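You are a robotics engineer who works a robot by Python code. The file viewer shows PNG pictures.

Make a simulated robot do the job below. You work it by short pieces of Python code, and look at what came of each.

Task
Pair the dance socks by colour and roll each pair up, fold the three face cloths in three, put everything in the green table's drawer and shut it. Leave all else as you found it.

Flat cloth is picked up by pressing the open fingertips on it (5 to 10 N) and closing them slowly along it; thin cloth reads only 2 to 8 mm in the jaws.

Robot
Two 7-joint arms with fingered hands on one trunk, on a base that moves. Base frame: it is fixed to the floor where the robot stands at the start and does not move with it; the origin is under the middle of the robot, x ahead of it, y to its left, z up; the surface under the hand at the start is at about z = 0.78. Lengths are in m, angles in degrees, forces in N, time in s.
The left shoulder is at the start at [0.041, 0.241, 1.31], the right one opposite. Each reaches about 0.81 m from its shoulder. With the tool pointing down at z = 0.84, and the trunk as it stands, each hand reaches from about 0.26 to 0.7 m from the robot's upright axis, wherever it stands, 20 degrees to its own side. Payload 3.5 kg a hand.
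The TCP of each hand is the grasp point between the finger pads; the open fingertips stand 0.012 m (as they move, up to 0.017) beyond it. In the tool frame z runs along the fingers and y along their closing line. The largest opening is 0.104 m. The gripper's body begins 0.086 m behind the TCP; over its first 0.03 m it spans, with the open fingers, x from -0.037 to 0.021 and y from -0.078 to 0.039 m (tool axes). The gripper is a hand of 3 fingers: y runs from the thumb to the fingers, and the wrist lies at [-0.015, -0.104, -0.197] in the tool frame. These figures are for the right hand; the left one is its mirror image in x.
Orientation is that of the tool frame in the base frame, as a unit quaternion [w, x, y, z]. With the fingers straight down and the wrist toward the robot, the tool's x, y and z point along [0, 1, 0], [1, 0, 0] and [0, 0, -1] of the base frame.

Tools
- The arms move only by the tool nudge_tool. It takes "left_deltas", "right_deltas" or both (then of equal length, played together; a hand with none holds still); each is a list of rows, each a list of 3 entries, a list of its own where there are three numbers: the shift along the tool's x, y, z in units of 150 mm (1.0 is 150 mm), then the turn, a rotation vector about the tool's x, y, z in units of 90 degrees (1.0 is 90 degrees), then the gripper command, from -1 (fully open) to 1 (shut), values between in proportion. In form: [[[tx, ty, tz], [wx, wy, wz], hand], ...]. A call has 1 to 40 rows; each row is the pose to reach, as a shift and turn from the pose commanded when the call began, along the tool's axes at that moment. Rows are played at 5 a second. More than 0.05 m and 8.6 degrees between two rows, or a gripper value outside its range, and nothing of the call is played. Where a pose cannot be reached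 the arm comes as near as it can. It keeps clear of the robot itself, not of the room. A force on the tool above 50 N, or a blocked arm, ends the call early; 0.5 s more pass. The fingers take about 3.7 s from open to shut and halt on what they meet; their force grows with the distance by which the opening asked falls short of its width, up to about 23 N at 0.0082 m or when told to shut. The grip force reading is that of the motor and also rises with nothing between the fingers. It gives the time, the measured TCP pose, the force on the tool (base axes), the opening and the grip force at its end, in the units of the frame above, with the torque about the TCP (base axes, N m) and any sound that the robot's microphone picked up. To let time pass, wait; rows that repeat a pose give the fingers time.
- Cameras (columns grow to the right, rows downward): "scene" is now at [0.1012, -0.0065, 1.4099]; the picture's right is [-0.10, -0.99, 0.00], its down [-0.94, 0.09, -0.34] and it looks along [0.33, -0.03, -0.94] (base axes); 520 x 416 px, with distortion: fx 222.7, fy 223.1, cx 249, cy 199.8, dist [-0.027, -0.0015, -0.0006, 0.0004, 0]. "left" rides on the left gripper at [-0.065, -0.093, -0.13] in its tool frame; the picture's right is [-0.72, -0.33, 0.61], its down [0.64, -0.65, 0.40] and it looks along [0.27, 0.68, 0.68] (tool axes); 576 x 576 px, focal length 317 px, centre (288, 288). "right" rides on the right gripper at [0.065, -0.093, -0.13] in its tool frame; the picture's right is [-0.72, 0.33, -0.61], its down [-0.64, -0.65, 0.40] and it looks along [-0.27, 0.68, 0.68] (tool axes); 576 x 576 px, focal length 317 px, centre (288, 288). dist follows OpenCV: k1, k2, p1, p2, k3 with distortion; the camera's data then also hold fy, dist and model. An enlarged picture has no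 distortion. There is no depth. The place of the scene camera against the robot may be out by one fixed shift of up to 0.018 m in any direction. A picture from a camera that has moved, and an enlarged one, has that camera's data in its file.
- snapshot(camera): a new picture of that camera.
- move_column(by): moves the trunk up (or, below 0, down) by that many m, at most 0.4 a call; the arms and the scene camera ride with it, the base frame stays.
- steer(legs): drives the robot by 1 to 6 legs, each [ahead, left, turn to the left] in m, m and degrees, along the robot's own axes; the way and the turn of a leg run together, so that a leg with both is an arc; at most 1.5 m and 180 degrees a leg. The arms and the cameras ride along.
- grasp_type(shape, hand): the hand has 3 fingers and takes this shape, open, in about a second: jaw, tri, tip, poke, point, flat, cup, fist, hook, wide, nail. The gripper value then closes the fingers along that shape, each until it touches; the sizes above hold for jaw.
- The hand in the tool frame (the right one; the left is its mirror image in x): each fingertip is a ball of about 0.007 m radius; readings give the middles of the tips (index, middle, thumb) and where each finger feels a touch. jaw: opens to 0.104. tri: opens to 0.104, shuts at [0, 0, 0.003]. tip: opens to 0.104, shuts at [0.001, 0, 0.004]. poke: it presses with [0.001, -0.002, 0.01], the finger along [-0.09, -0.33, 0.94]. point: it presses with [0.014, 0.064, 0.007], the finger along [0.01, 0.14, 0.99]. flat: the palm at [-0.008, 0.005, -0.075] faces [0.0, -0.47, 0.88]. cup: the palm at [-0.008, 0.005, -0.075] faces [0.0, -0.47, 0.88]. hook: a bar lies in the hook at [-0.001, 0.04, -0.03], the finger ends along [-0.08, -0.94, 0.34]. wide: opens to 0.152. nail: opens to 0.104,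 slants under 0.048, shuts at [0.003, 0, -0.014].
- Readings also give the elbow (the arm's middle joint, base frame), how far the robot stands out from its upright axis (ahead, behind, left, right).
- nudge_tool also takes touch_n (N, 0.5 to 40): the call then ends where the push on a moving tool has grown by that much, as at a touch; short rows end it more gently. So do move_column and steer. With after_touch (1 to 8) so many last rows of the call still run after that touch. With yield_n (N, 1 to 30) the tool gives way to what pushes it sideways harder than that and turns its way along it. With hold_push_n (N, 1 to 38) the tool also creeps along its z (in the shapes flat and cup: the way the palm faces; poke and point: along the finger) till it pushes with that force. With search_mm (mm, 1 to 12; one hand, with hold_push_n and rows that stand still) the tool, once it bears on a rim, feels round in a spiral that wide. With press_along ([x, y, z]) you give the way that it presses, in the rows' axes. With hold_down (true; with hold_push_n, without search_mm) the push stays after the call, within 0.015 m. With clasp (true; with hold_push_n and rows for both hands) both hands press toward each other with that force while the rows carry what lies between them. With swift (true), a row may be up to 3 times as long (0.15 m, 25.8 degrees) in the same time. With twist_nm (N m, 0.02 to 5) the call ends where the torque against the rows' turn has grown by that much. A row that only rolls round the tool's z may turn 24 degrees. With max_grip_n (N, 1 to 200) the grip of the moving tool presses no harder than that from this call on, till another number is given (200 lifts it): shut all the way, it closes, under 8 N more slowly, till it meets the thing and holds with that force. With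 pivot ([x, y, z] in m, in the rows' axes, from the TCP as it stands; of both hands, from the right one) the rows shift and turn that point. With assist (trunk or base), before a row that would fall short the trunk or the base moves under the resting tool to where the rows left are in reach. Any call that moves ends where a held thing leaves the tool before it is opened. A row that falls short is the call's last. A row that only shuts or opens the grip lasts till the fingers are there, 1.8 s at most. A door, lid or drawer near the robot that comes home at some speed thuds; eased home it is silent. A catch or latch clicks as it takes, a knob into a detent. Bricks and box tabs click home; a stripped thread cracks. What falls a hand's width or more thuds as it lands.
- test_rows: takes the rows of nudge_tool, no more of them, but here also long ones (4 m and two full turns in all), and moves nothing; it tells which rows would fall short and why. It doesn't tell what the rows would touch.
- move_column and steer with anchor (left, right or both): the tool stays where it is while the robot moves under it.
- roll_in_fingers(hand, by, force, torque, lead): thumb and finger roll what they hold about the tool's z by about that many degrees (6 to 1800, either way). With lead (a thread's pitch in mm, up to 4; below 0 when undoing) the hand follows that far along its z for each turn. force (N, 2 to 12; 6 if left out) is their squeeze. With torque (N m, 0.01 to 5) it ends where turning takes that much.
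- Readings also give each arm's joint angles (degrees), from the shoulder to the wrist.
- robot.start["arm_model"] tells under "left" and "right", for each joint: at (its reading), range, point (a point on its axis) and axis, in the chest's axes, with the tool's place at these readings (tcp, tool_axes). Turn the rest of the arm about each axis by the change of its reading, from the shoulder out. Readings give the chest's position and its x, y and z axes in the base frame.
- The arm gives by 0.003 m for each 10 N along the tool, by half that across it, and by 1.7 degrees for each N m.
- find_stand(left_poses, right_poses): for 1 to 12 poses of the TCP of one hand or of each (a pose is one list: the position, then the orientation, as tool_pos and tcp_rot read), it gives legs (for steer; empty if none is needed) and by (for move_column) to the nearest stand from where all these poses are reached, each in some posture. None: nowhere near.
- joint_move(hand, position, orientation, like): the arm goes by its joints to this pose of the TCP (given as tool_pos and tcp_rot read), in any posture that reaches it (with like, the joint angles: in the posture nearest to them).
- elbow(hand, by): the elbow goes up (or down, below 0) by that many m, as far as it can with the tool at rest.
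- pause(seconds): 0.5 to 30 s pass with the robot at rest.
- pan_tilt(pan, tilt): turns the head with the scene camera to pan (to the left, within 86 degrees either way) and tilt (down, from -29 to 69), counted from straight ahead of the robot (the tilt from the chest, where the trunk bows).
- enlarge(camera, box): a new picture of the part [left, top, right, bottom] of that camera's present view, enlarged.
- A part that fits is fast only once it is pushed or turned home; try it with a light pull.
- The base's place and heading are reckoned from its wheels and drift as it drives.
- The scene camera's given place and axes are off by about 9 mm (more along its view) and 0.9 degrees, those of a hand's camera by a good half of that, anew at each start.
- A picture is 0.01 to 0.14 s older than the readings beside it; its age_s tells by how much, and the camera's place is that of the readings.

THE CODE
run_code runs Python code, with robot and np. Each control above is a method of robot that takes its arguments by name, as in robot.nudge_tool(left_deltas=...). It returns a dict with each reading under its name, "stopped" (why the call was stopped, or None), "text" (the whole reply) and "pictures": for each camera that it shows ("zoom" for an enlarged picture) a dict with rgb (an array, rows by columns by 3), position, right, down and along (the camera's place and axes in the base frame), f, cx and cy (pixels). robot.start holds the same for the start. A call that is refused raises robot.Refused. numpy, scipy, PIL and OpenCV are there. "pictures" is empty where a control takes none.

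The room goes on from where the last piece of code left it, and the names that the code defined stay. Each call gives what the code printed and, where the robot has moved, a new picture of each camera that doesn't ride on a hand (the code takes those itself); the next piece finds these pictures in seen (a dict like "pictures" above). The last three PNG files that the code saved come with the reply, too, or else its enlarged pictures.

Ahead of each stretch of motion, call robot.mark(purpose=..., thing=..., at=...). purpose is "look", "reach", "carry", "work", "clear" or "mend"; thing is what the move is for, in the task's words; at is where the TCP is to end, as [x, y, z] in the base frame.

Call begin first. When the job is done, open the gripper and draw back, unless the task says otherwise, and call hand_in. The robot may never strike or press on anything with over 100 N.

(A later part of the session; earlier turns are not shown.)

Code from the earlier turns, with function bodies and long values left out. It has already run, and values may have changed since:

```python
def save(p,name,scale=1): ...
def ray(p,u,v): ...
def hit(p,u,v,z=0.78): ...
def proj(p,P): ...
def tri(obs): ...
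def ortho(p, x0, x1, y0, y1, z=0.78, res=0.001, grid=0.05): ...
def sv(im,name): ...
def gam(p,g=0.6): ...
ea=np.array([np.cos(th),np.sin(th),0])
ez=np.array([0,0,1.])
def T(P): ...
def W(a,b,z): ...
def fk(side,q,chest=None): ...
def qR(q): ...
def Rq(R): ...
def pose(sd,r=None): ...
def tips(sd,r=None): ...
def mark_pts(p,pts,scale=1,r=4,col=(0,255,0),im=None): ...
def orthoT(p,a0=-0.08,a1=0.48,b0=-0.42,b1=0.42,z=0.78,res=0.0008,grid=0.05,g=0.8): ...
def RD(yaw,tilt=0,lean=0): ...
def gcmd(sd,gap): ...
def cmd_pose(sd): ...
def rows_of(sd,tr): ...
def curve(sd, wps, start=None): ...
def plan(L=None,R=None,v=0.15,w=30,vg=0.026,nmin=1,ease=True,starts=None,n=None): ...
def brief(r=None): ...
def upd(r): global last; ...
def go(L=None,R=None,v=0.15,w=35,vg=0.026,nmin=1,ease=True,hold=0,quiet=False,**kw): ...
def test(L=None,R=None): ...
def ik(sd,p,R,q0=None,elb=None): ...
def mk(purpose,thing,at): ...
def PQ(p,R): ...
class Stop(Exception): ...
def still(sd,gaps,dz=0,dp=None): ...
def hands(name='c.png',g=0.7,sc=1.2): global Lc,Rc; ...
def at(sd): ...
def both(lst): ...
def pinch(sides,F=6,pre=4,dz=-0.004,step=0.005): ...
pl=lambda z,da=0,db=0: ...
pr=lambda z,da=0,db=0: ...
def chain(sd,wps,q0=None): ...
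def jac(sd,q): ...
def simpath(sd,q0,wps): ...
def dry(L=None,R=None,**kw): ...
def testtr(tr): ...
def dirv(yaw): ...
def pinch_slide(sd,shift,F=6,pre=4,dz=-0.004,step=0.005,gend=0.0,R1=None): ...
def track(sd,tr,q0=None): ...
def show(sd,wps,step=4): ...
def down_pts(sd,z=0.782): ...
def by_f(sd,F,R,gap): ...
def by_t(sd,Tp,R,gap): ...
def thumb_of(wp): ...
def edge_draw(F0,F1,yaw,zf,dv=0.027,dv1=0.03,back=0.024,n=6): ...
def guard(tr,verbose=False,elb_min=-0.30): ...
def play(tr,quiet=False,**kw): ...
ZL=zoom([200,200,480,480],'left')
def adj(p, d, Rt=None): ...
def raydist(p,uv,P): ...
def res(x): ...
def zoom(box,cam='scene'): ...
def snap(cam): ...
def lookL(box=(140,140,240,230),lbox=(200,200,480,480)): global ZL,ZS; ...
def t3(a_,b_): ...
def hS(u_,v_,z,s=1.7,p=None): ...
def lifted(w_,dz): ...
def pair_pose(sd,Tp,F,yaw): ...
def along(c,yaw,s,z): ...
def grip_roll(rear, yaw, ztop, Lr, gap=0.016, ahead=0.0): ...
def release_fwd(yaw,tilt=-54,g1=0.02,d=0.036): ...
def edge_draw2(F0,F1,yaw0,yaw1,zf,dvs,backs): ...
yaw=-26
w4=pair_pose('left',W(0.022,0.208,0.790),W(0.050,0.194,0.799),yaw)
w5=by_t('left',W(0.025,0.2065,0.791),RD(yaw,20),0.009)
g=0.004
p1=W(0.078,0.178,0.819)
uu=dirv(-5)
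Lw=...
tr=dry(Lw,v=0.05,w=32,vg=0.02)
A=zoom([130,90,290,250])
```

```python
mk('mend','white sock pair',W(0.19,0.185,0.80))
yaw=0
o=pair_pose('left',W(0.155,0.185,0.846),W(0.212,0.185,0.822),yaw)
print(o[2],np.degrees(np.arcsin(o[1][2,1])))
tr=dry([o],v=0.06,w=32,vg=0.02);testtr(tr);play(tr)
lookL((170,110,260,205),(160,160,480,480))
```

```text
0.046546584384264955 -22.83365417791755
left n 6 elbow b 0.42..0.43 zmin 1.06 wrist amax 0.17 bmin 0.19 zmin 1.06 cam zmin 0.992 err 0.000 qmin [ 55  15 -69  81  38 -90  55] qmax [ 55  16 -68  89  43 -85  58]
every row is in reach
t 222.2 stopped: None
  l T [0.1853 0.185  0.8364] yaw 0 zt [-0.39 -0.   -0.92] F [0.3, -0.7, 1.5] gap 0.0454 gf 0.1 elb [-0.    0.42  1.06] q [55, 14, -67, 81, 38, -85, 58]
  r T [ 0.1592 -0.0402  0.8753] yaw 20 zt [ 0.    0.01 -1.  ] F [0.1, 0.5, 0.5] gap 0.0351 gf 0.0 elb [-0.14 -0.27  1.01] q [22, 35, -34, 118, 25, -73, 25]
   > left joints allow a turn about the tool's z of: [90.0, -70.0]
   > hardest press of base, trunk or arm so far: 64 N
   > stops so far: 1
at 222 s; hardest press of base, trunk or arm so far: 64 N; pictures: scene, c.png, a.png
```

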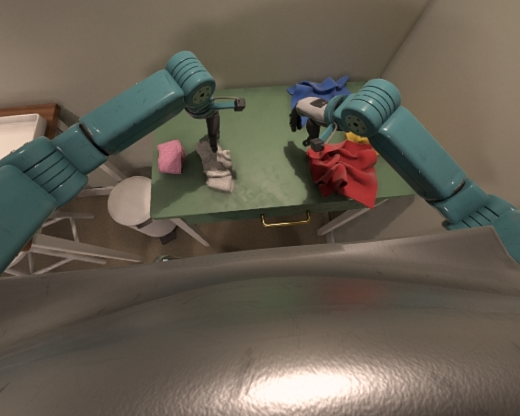

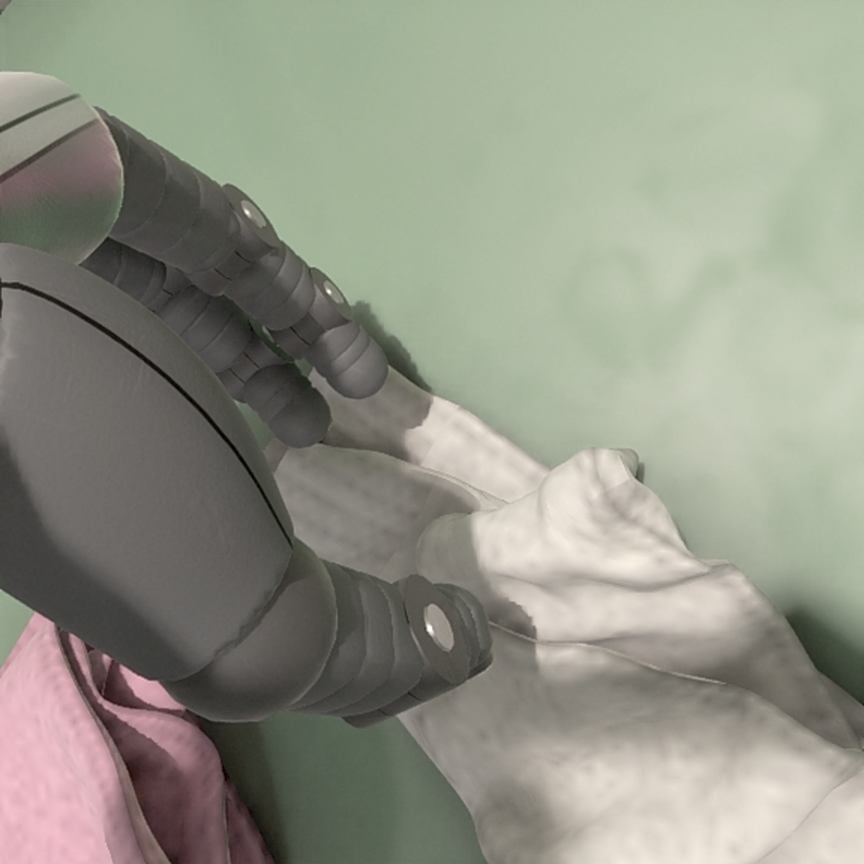

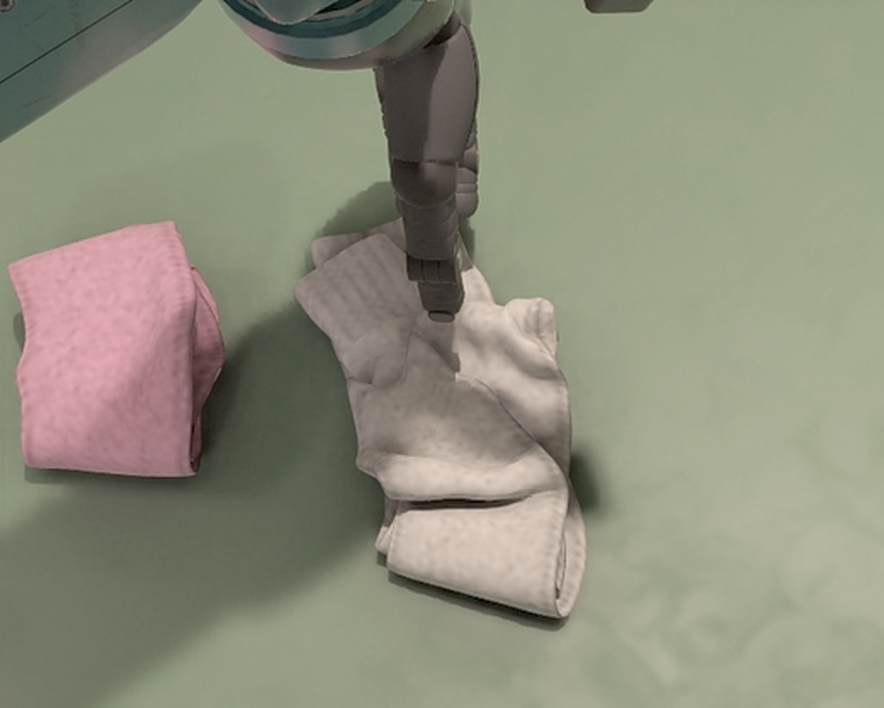

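```python
R_=RD(8,-28)
w0=by_f('left',W(0.199,0.217,0.7905),R_,0.05)
tr=dry([lifted(w0,0.022),lifted(w0,0.007)],v=0.06);play(tr,quiet=True)
r=go(L=[lifted(w0,-0.004)],v=0.012,ease=False,touch_n=4)
zf=tips('left')[:2,2].mean()-0.001;print(zf)
assert 0.787<zf<0.797
w1=by_f('left',W(0.256,0.219,zf),R_,0.05)
w2=by_f('left',W(0.258,0.205,0.815),RD(2,-24),0.05)
tr=dry([w1],v=0.05);testtr(tr);play(tr)
go(L=[w2],v=0.06)
lookL((170,100,260,195),(160,160,520,520))
A=zoom([130,70,290,230]);sv(orthoT(A,0.0,0.34,0.08,0.40,z=0.798,res=0.0004),'o.png')
```

```text
left n 5 elbow b 0.43..0.44 zmin 1.06 wrist amax 0.17 bmin 0.21 zmin 1.04 cam zmin 0.974 err 0.000 qmin [ 52  16 -67  80  39 -88  59] qmax [ 55  17 -65  83  41 -86  62]
t 225.2 stopped: stopped in row 5 (left hand): the force on the tool changed by as much as was asked; the commanded pose now lies on the row's line, as far along as the tool got
  l T [0.1735 0.2111 0.8087] yaw 8 zt [-0.46 -0.06 -0.88] F [1.3, -0.3, 4.2] gap 0.0491 gf 0.0 elb [-0.02  0.43  1.05] q [52, 16, -65, 78, 40, -85, 60]
  r T [ 0.1591 -0.0402  0.8753] yaw 20 zt [ 0.    0.01 -1.  ] F [0.3, 0.5, 0.5] gap 0.0351 gf 0.0 elb [-0.14 -0.27  1.01] q [22, 35, -34, 118, 25, -73, 25]
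   > left joints allow a turn about the tool's z of: [90.0, -60.0]
   > hardest press of base, trunk or arm so far: 64 N
   > stops so far: 1
   > stopped in row 5 (left hand): the force on the tool changed by as much as was asked; the commanded pose now lies on the row's line, as far along as the tool got
0.7900250446364786
left n 7 elbow b 0.40..0.43 zmin 1.05 wrist amax 0.23 bmin 0.23 zmin 1.03 cam zmin 0.966 err 0.000 qmin [ 52   9 -65  58  40 -84  51] qmax [ 58  16 -64  77  42 -79  60]
every row is in reach
t 227.1 stopped: None
  l T [0.2293 0.2133 0.8095] yaw 8 zt [-0.47 -0.07 -0.88] F [0.6, 0.7, 4.3] gap 0.05 gf 0.1 elb [0.01 0.4  1.08] q [58, 9, -63, 58, 42, -80, 51]
  r T [ 0.1591 -0.0401  0.8754] yaw 20 zt [ 0.    0.01 -1.  ] F [0.1, 0.5, 0.3] gap 0.0351 gf 0.0 elb [-0.14 -0.27  1.01] q [22, 35, -34, 118, 25, -73, 25]
   > left joints allow a turn about the tool's z of: [60.0, -40.0]
   > hardest press of base, trunk or arm so far: 64 N
   > stops so far: 1
t 228.3 stopped: None
  l T [0.2302 0.2024 0.8318] yaw 2 zt [-0.41 -0.01 -0.91] F [0.4, -0.2, 1.6] gap 0.0496 gf 0.0 elb [0.01 0.4  1.08] q [58, 11, -64, 66, 40, -81, 50]
  r T [ 0.1592 -0.0402  0.8753] yaw 20 zt [ 0.    0.01 -1.  ] F [0.2, 0.4, 0.1] gap 0.0351 gf 0.1 elb [-0.14 -0.27  1.01] q [22, 35, -34, 118, 25, -73, 25]
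   > left joints allow a turn about the tool's z of: [70.0, -50.0]
   > hardest press of base, trunk or arm so far: 64 N
   > stops so far: 1
at 228 s; hardest press of base, trunk or arm so far: 64 N; pictures: scene, c.png, a.png, o.png
```

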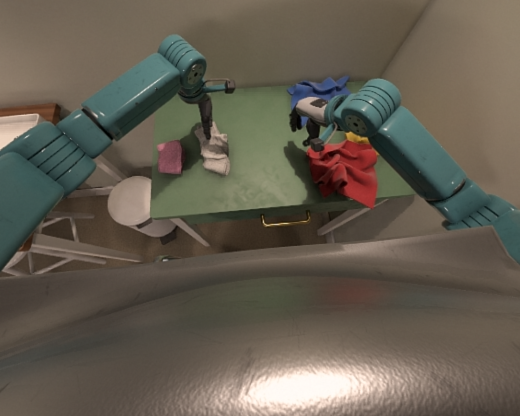

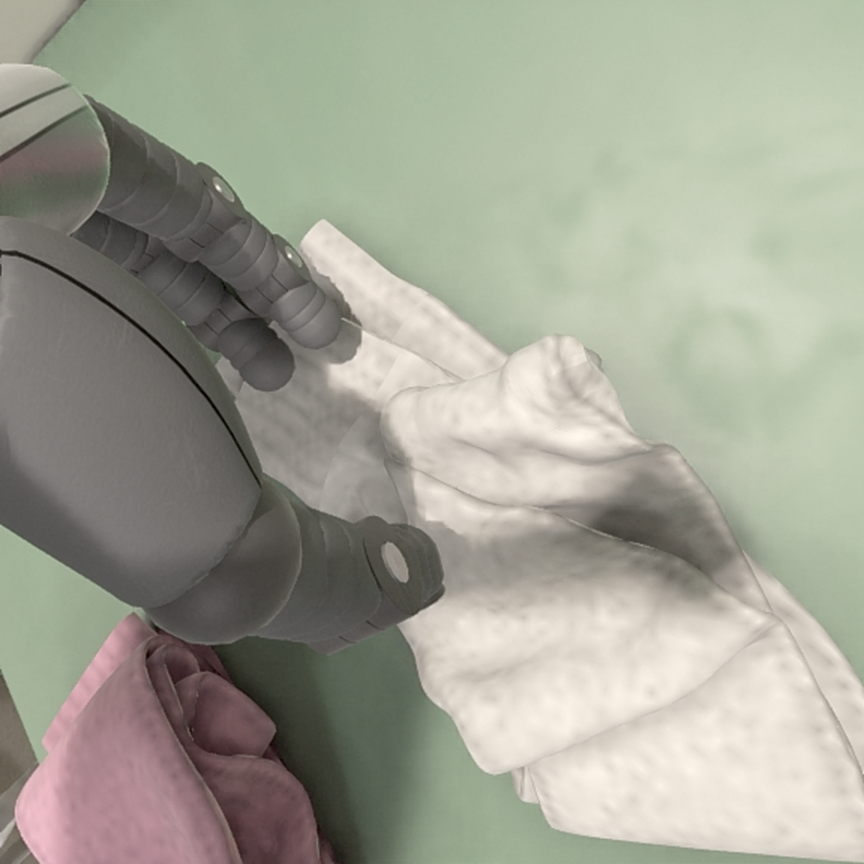

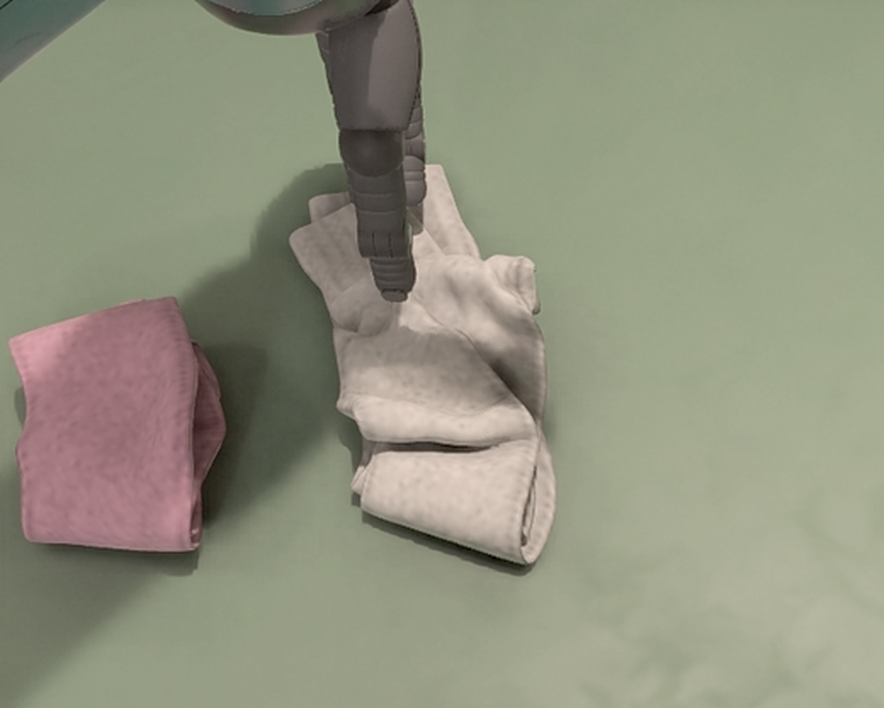

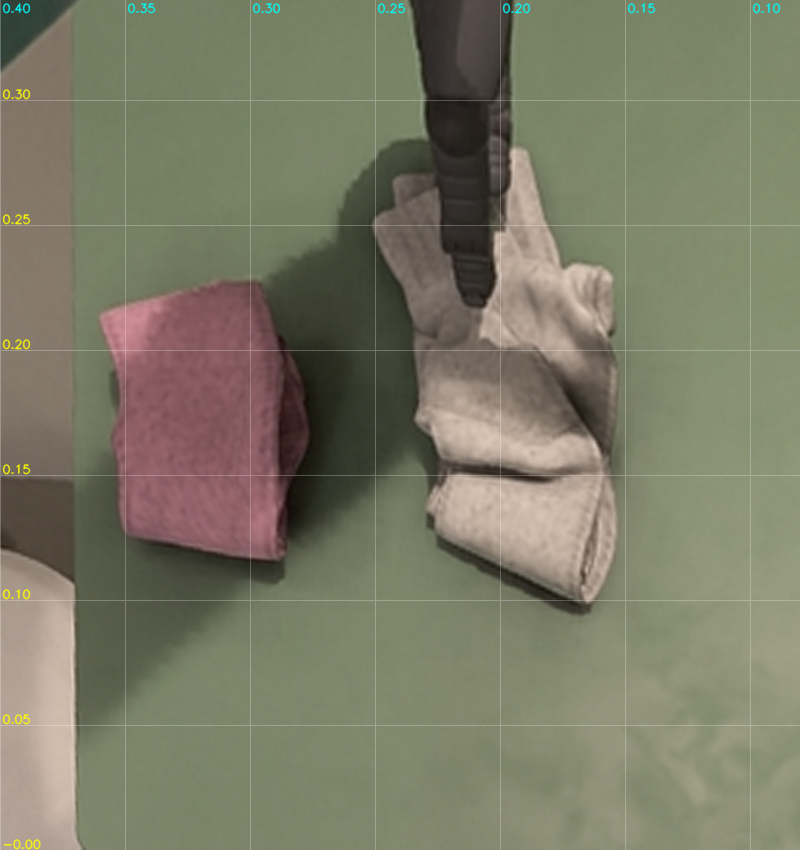

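```python
yaw=0
s0=pair_pose('left',W(0.19,0.197,0.818),W(0.252,0.195,0.7945),yaw)
s1=pair_pose('left',W(0.184,0.197,0.804),W(0.232,0.195,0.7935),yaw)
s2=pair_pose('left',W(0.184,0.197,0.805),W(0.205,0.196,0.7945),yaw)
s3=by_t('left',W(0.186,0.197,0.806),RD(yaw,-30),0.0)
print([round(s[2],3) for s in(s0,s1,s2)])
tr=dry([s0,s1,s2,s3],v=0.035,w=25,vg=0.02);testtr(tr);tr['left']+=[tr['left'][-1]]*2;play(tr,max_grip_n=14)
p0=pose('left')[0]
go(L=[(p0+ez*0.03-ea*0.012,RD(-4,-22),0)],v=0.05)
lookL((170,100,260,195),(160,160,520,520))
```

```text
[np.float64(0.051), np.float64(0.034), np.float64(0.008)]
left n 18 elbow b 0.40..0.43 zmin 1.05 wrist amax 0.21 bmin 0.21 zmin 1.02 cam zmin 0.949 err 0.000 qmin [ 51  10 -69  66  27 -82  48] qmax [ 58  16 -64  80  43 -75  59]
every row is in reach
t 232.6 stopped: None
  l T [0.1943 0.1967 0.8044] yaw 0 zt [-0.5  -0.   -0.87] F [0.7, -0.5, 1.9] gap 0.0 gf 14.0 elb [-0.    0.4   1.06] q [55, 10, -65, 66, 43, -82, 48]
  r T [ 0.1592 -0.0402  0.8753] yaw 20 zt [ 0.    0.01 -1.  ] F [0.4, 0.5, -0.1] gap 0.0351 gf 0.1 elb [-0.14 -0.27  1.01] q [22, 35, -34, 118, 25, -73, 25]
   > left_mean force: [1.12, -0.31, 1.99]
   > right_mean force: [0.25, 0.37, 0.04]
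   > left joints allow a turn about the tool's z of: [70.0, -50.0]
   > hardest press of base, trunk or arm so far: 64 N
   > stops so far: 1
t 234.1 stopped: None
  l T [0.1825 0.1966 0.8347] yaw -4 zt [-0.38  0.03 -0.93] F [1.3, 0.4, 0.9] gap 0.0 gf 13.7 elb [-0.01  0.43  1.06] q [54, 17, -66, 83, 38, -84, 53]
  r T [ 0.1592 -0.0402  0.8753] yaw 20 zt [ 0.    0.01 -1.  ] F [0.2, 0.1, 0.0] gap 0.0351 gf 0.1 elb [-0.14 -0.27  1.01] q [22, 35, -34, 118, 25, -73, 25]
   > left joints allow a turn about the tool's z of: [90.0, -80.0]
   > hardest press of base, trunk or arm so far: 64 N
   > stops so far: 1
at 234 s; hardest press of base, trunk or arm so far: 64 N; pictures: scene, c.png, a.png
```

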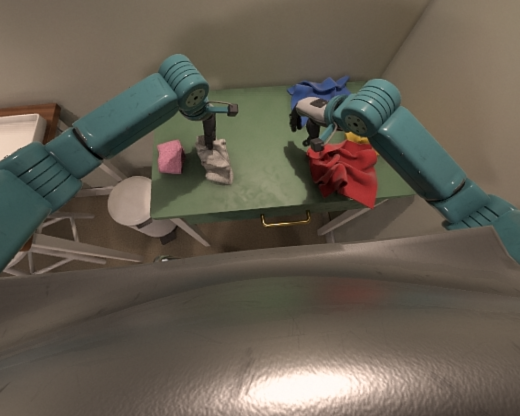

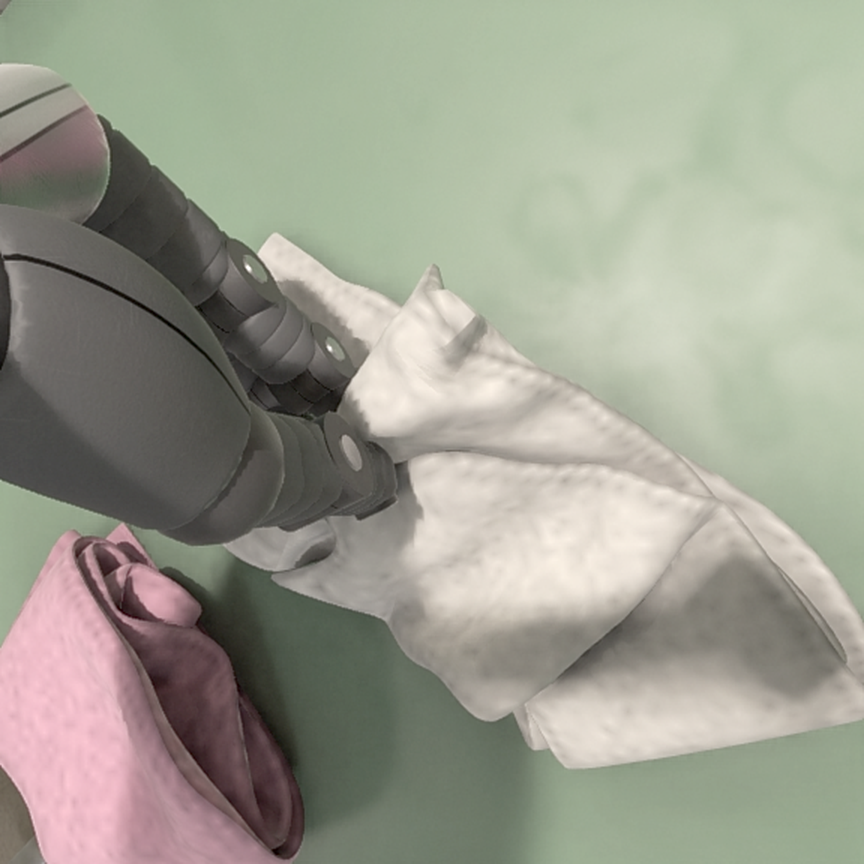

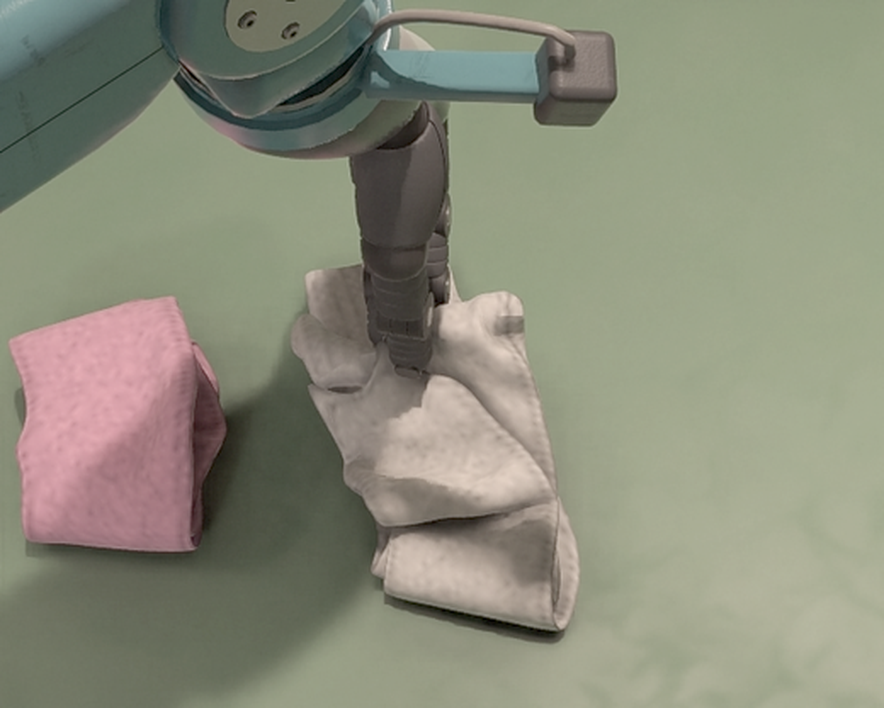

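```python
Lw=[(W(0.14,0.195,0.872),RD(-10,-14),0),(W(0.08,0.205,0.887),RD(-18,2),0),(W(0.02,0.222,0.85),RD(-23,24),0),(W(-0.014,0.234,0.80),RD(-24,44),0)]
tr=dry(Lw,v=0.09,w=32);testtr(tr);play(tr)
lookL((170,130,280,245),(160,160,480,480))
```

```text
left n 16 elbow b 0.44..0.58 zmin 1.02 wrist amax 0.15 bmin 0.21 zmin 0.87 cam zmin 0.829 err 0.000 qmin [ 12  18 -91  87 -88 -88  54] qmax [ 53  49 -67 135  37 -59 116]
every row is in reach
t 238.1 stopped: None
  l T [-0.0139  0.2342  0.7989] yaw -24 zt [ 0.64 -0.29 -0.71] F [2.1, 1.5, -0.2] gap 0.0 gf 13.6 elb [-0.21  0.57  1.02] q [12, 46, -92, 108, -88, -63, 116]
  r T [ 0.1592 -0.0402  0.8753] yaw 20 zt [ 0.    0.01 -1.  ] F [0.4, 0.4, -0.1] gap 0.0351 gf 0.0 elb [-0.14 -0.27  1.01] q [22, 35, -34, 118, 25, -73, 25]
   > left joints allow a turn about the tool's z of: [210.0, -80.0]
   > hardest press of base, trunk or arm so far: 64 N
   > stops so far: 1
at 238 s; hardest press of base, trunk or arm so far: 64 N; pictures: scene, c.png, a.png
```

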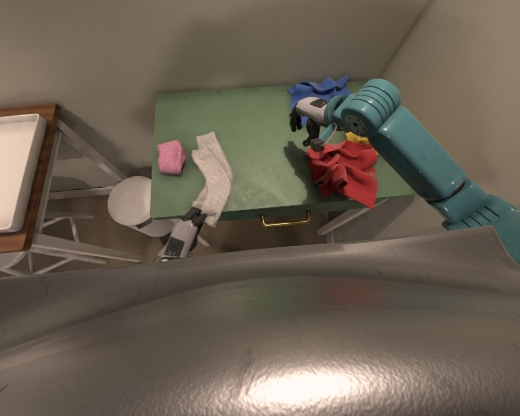

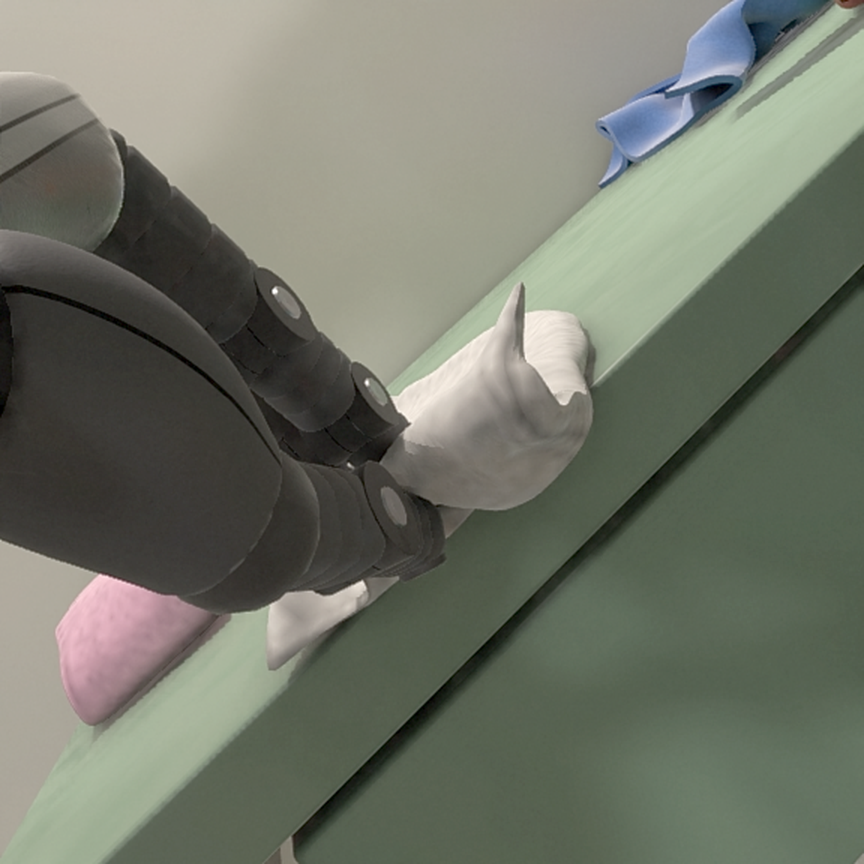

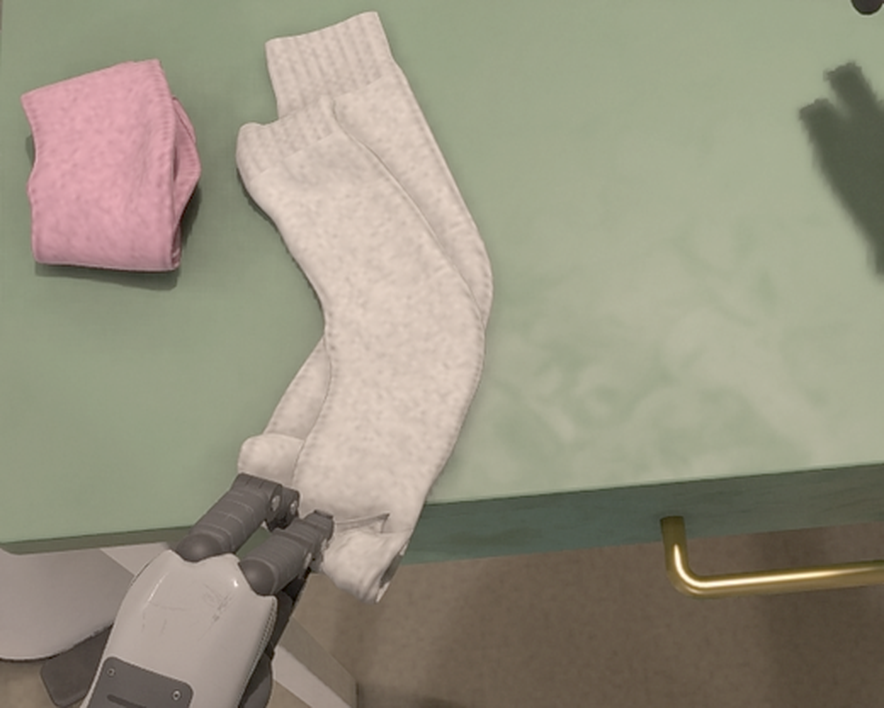

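```python
w1=pair_pose('left',W(-0.04,0.246,0.765),W(-0.004,0.23,0.812),-24)
w2=pair_pose('left',W(-0.055,0.245,0.755),W(-0.012,0.226,0.818),-24)
go(L=[w1,w2],v=0.04,vg=0.028)
lookL((170,130,280,245),(160,160,520,520))
A=zoom([150,90,290,250]);sv(orthoT(A,-0.06,0.30,0.08,0.36,z=0.785,res=0.0004),'o.png')
```

```text
t 243.2 stopped: None
  l T [-0.0354  0.2359  0.7887] yaw -24 zt [ 0.73 -0.32 -0.6 ] F [2.5, 1.9, -0.6] gap 0.0605 gf 0.0 elb [-0.22  0.55  1.01] q [10, 42, -94, 97, -101, -72, 126]
  r T [ 0.1592 -0.0402  0.8753] yaw 20 zt [ 0.    0.01 -1.  ] F [0.3, 0.4, 0.0] gap 0.0351 gf 0.1 elb [-0.14 -0.27  1.01] q [22, 35, -34, 118, 25, -73, 25]
   > left joints allow a turn about the tool's z of: [80.0, -60.0]
   > hardest press of base, trunk or arm so far: 64 N
   > stops so far: 1
at 244 s; hardest press of base, trunk or arm so far: 64 N; pictures: scene, c.png, a.png, o.png
```

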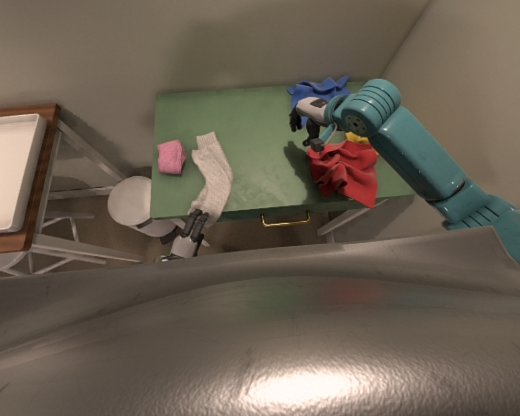

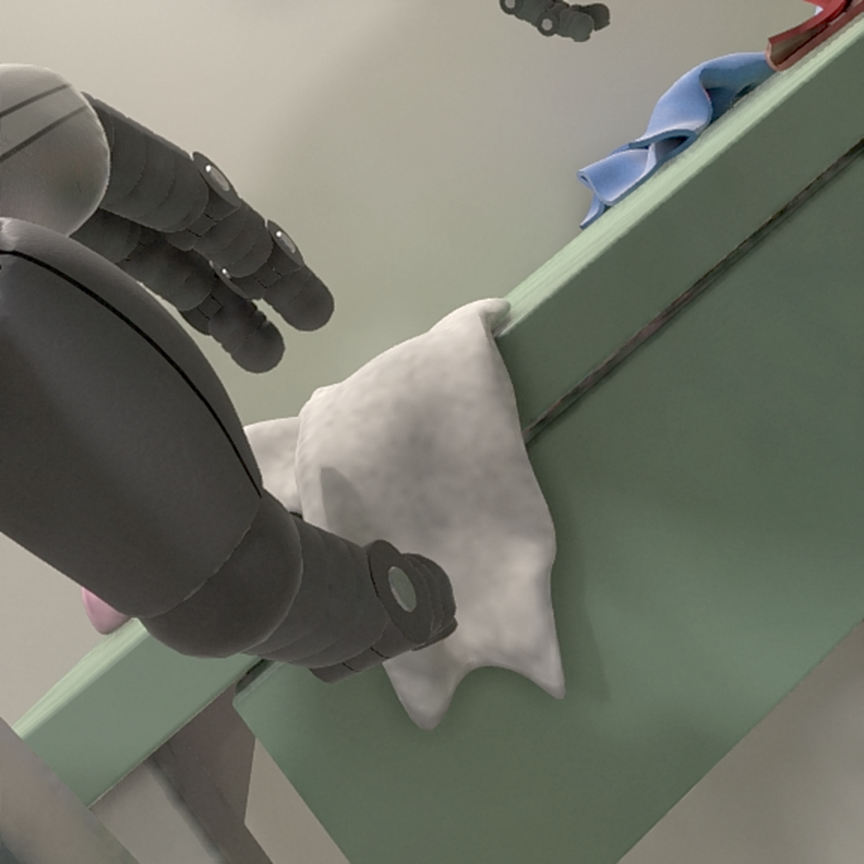

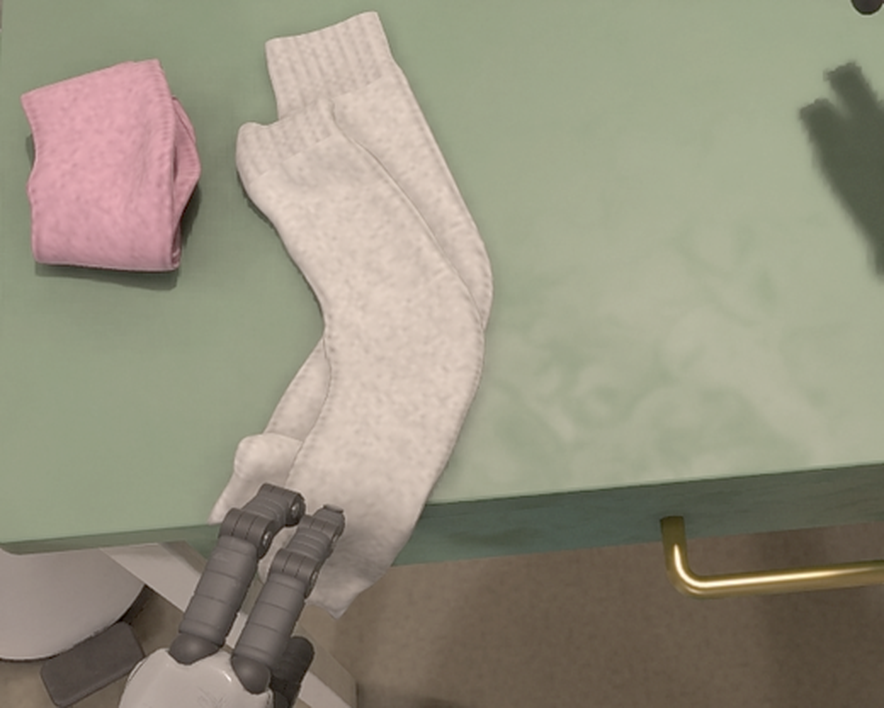

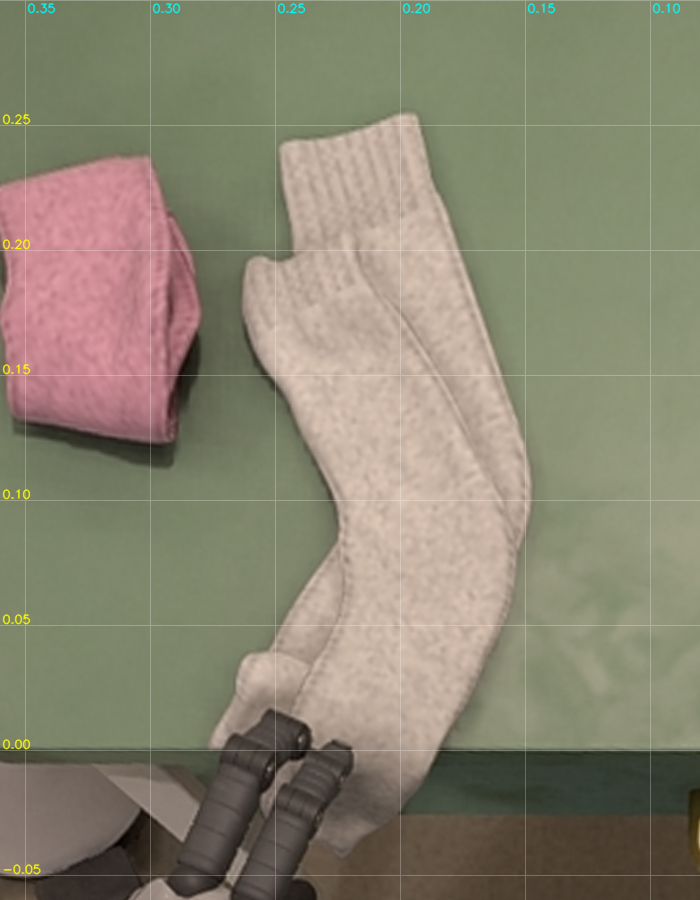

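```python
import inspect
print(brief())
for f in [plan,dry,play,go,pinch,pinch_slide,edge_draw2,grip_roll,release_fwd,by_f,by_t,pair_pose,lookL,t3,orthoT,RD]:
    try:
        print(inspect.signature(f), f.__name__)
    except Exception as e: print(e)
Z=zoom([140,70,430,230],'scene')
save(Z,'a.png',1.5)
```

```text
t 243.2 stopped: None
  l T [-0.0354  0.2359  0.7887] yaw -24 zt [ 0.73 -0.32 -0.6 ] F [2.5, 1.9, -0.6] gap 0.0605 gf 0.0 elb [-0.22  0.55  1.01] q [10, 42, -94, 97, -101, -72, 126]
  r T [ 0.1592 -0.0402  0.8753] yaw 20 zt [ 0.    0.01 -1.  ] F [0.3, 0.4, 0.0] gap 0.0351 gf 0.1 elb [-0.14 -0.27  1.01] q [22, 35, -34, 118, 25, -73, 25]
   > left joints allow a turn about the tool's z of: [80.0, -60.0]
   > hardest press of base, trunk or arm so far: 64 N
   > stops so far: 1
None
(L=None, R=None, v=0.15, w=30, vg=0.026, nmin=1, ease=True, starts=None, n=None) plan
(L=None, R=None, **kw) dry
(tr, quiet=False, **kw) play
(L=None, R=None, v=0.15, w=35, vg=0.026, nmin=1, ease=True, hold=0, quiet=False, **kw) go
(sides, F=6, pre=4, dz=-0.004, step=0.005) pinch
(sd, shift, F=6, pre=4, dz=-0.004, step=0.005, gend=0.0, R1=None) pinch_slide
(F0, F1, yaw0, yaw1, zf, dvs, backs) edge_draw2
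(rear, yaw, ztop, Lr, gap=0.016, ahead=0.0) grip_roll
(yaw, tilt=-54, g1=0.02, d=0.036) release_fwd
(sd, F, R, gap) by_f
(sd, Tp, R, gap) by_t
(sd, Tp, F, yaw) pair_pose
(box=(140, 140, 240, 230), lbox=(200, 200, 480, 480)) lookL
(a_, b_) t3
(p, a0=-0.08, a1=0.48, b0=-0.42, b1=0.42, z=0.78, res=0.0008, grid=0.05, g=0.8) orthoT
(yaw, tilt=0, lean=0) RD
at 244 s; hardest press of base, trunk or arm so far: 64 N; pictures: a.png
```

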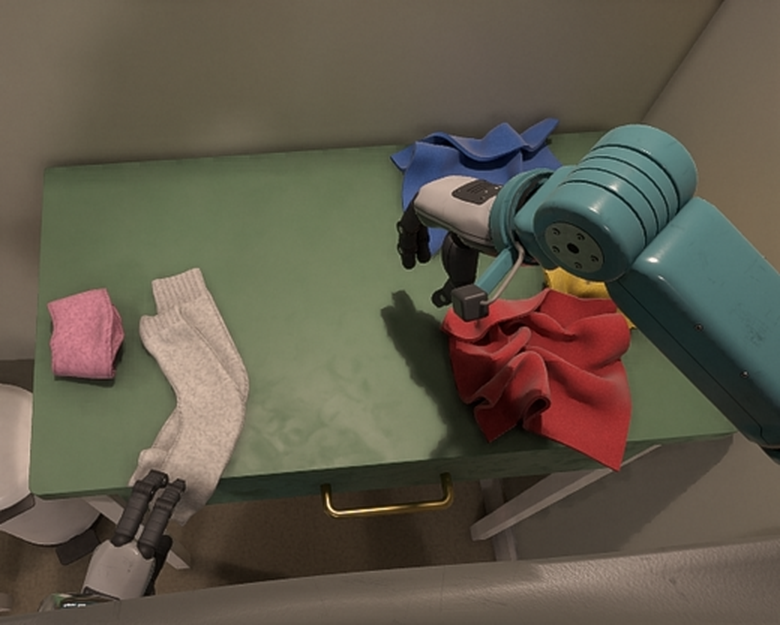

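```python
import builtins
lookL((140,140,260,230),(100,100,520,520))
print(tips('left'))
```

```text
[[0.31149978 0.15675965 0.81662249]
 [0.32079047 0.17003269 0.81558342]
 [0.27542157 0.18857805 0.75542843]]
at 244 s; hardest press of base, trunk or arm so far: 64 N; pictures: c.png, a.png
```

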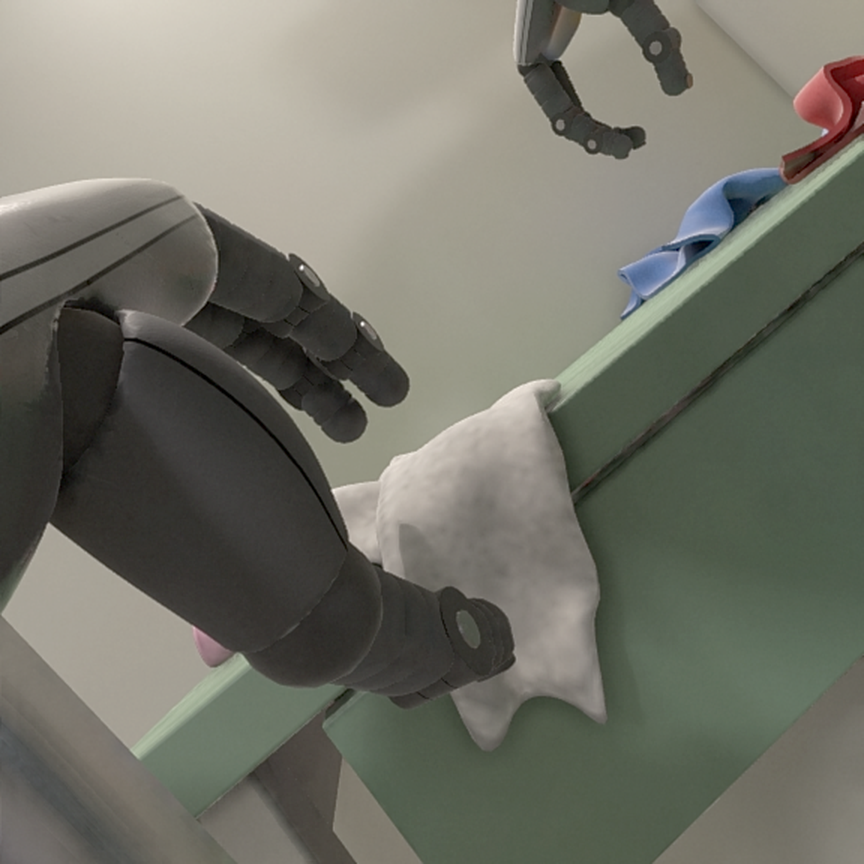

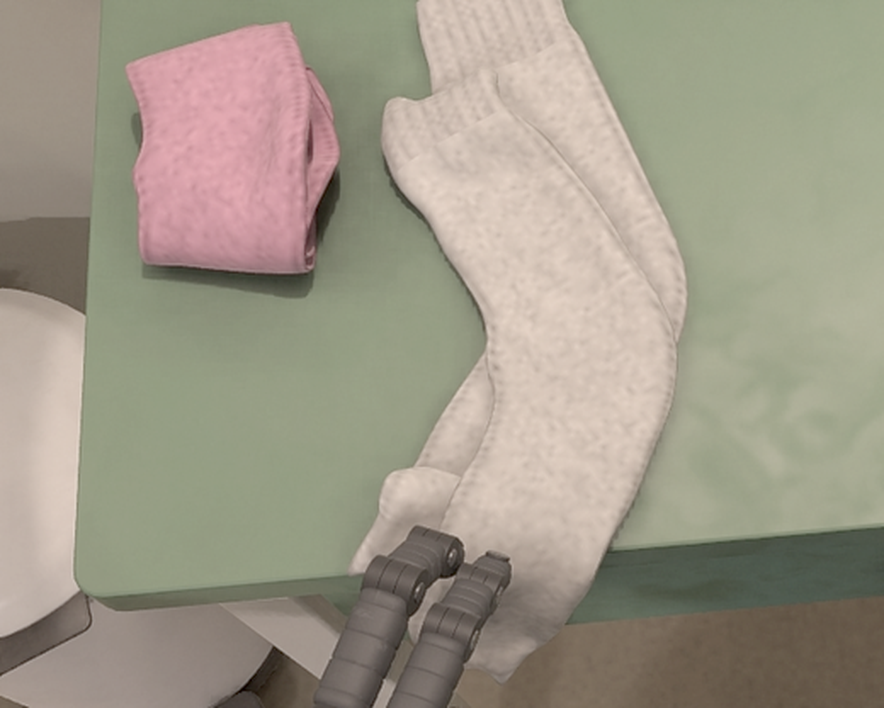

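```python
ZS=zoom([140,115,260,225],'scene')
im=orthoT(ZS,-0.08,0.30,0.10,0.40,0.785,0.0004)
sv(im,'a.png')
print(robot.start['arm_model']['left'])
```

```text
{'at': [49.76, 12.96, -53.21, 92.99, 15.31, -88.42, 52.38], 'range': [[-66.0, 170.0], [-23.0, 147.0], [-147.0, 147.0], [2.0, 144.0], [-164.0, 164.0], [-115.0, 115.0], [-172.0, 172.0]], 'point': [[0.02, 0.1735, 0.0], [0.02, 0.2405, 0.0], [0.0873, 0.2608, -0.057], [0.2594, 0.2857, -0.1801], [0.3247, 0.2205, -0.1644], [0.4164, 0.0707, -0.0937], [0.452, 0.0708, -0.1356]], 'axis': [[0.0, -1.0, 0.0], [0.646, 0.0, 0.7633], [-0.7439, -0.2242, 0.6296], [-0.4149, -0.5836, -0.698], [-0.4844, 0.7911, -0.3735], [-0.6035, -0.6113, -0.512], [-0.6464, -0.0007, 0.763]], 'slides': [False, False, False, False, False, False, False], 'tcp': [0.532, 0.0558, -0.2846], 'tool_axes': [[-0.0013, 1.0, -0.0001], [0.9984, 0.0013, 0.0571], [0.0571, -0.0001, -0.9984]]}
at 244 s; hardest press of base, trunk or arm so far: 64 N; pictures: a.png
```

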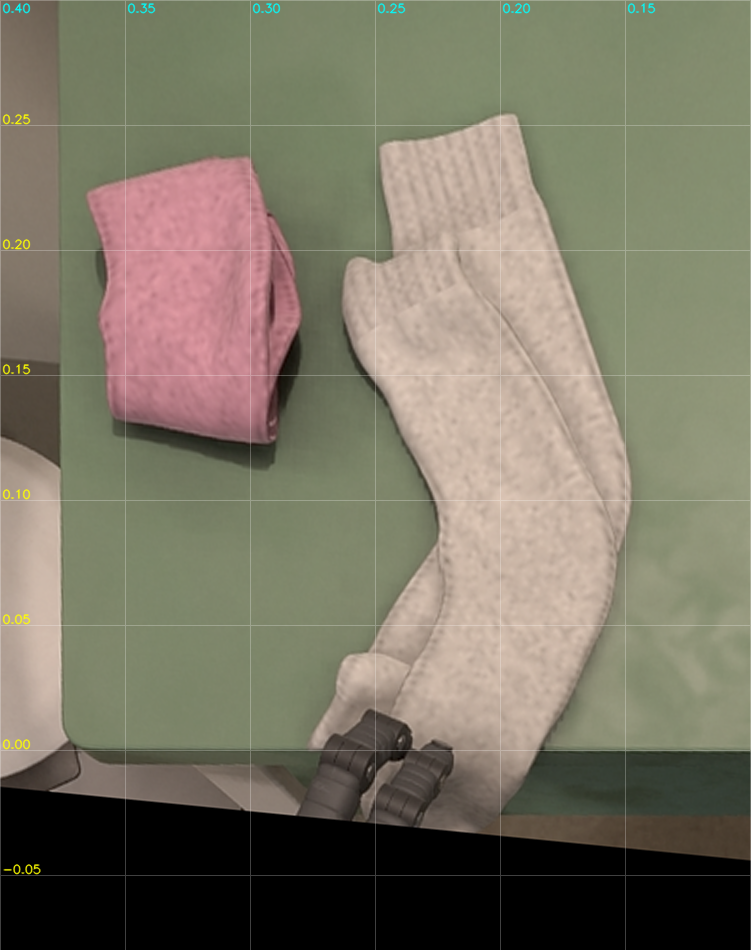

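```python
lookL((140,140,260,230),(100,100,520,520))
print(t3((604,722),(503,682)))
def hitA(pic,u,v,a):
    o,d=ray(pic,u,v) if isinstance(ray(pic,u,v),tuple) else (np.array(pic['position']),ray(pic,u,v))
    s=(a-T(o)[0])/(d@ea);return T(o+s*d)
for px in [(604,722),(488,750),(535,697),(555,385),(385,470)]:
    print(px,[hitA(ZL,px[0]/1.5,px[1]/1.5,a).round(3) for a in (-0.002,-0.015)])
print([T(t).round(4) for t in tips('left')])
```

```text
[-0.0277  0.2342  0.7117] [0.0008 0.0008]
[-0.02765429  0.23421552  0.7117303 ]
(604, 722) [array([-0.002,  0.232,  0.7  ]), array([-0.015,  0.233,  0.706])]
(488, 750) [array([-0.002,  0.263,  0.716]), array([-0.015,  0.262,  0.721])]
(535, 697) [array([-0.002,  0.243,  0.718]), array([-0.015,  0.243,  0.723])]
(555, 385) [array([-0.002,  0.176,  0.784]), array([-0.015,  0.181,  0.785])]
(385, 470) [array([-0.002,  0.235,  0.797]), array([-0.015,  0.236,  0.797])]
[array([-0.0136,  0.2204,  0.8166]), array([-0.0069,  0.2351,  0.8156]), array([-0.0548,  0.2452,  0.7554])]
at 244 s; hardest press of base, trunk or arm so far: 64 N; pictures: c.png, a.png
```

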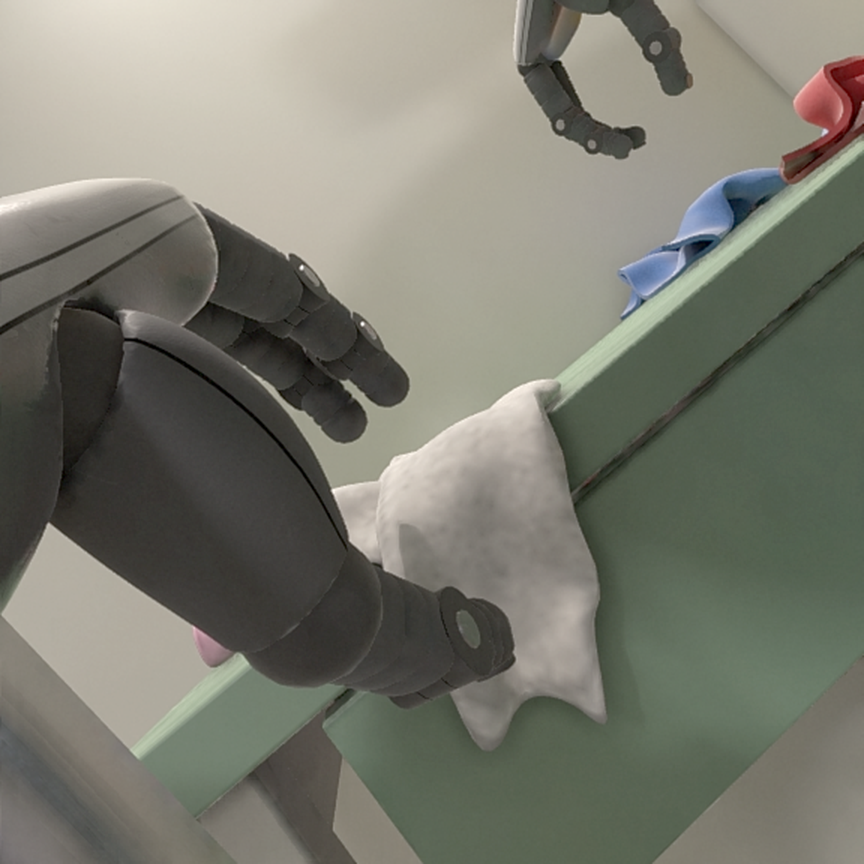

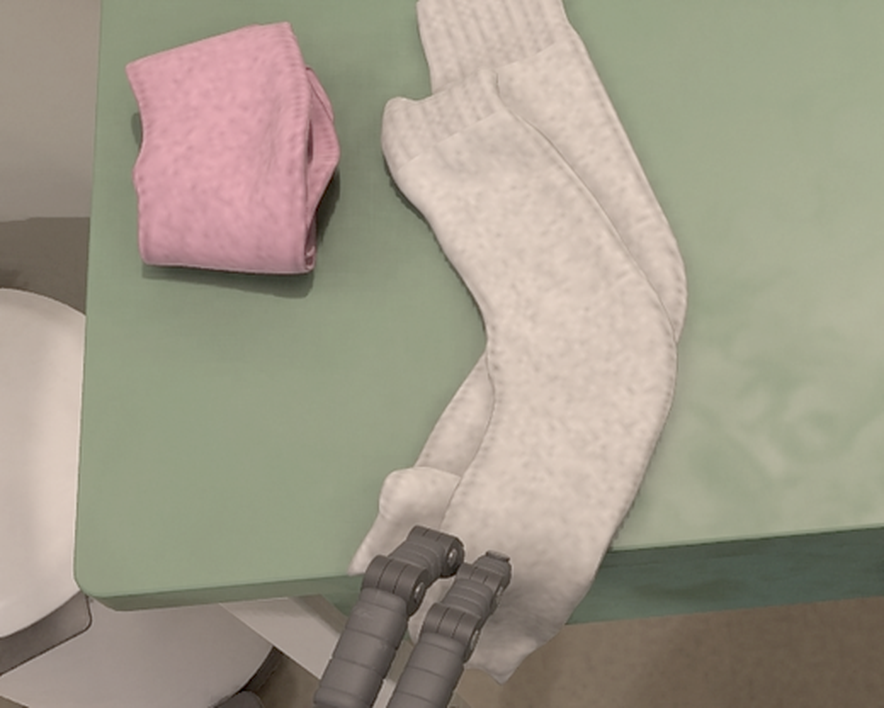

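```python
Y=-26
wp=[by_t('left',W(-0.056,0.256,0.712),RD(Y,64),0.086),
    by_t('left',W(-0.036,0.250,0.701),RD(Y,70),0.095),
    by_t('left',W(-0.015,0.243,0.708),RD(Y,70),0.090),
    by_t('left',W(-0.016,0.236,0.745),RD(Y,68),0.060),
    by_t('left',W(-0.034,0.240,0.772),RD(Y,60),0.022),
    by_t('left',W(-0.036,0.241,0.780),RD(Y,55),0.0)]
for p,R,g in wp:
    F=p+R@np.array([0.002,g/2+0.0073,0.0037]);print(T(p).round(3),T(F).round(3))
tr=plan(L=wp,v=0.08);print(len(tr['left']));testtr(tr)
```

```text
[-0.038  0.247  0.759] [-0.014  0.238  0.803]
[-0.021  0.243  0.754] [-0.     0.235  0.804]
[-0.001  0.236  0.759] [0.019 0.229 0.807]
[-0.005  0.231  0.781] [0.011 0.225 0.814]
[-0.028  0.237  0.79 ] [-0.016  0.233  0.804]
[-0.034  0.24   0.788] [-0.026  0.239  0.792]
26
every row is in reach
at 244 s; hardest press of base, trunk or arm so far: 64 N; pictures: scene
```

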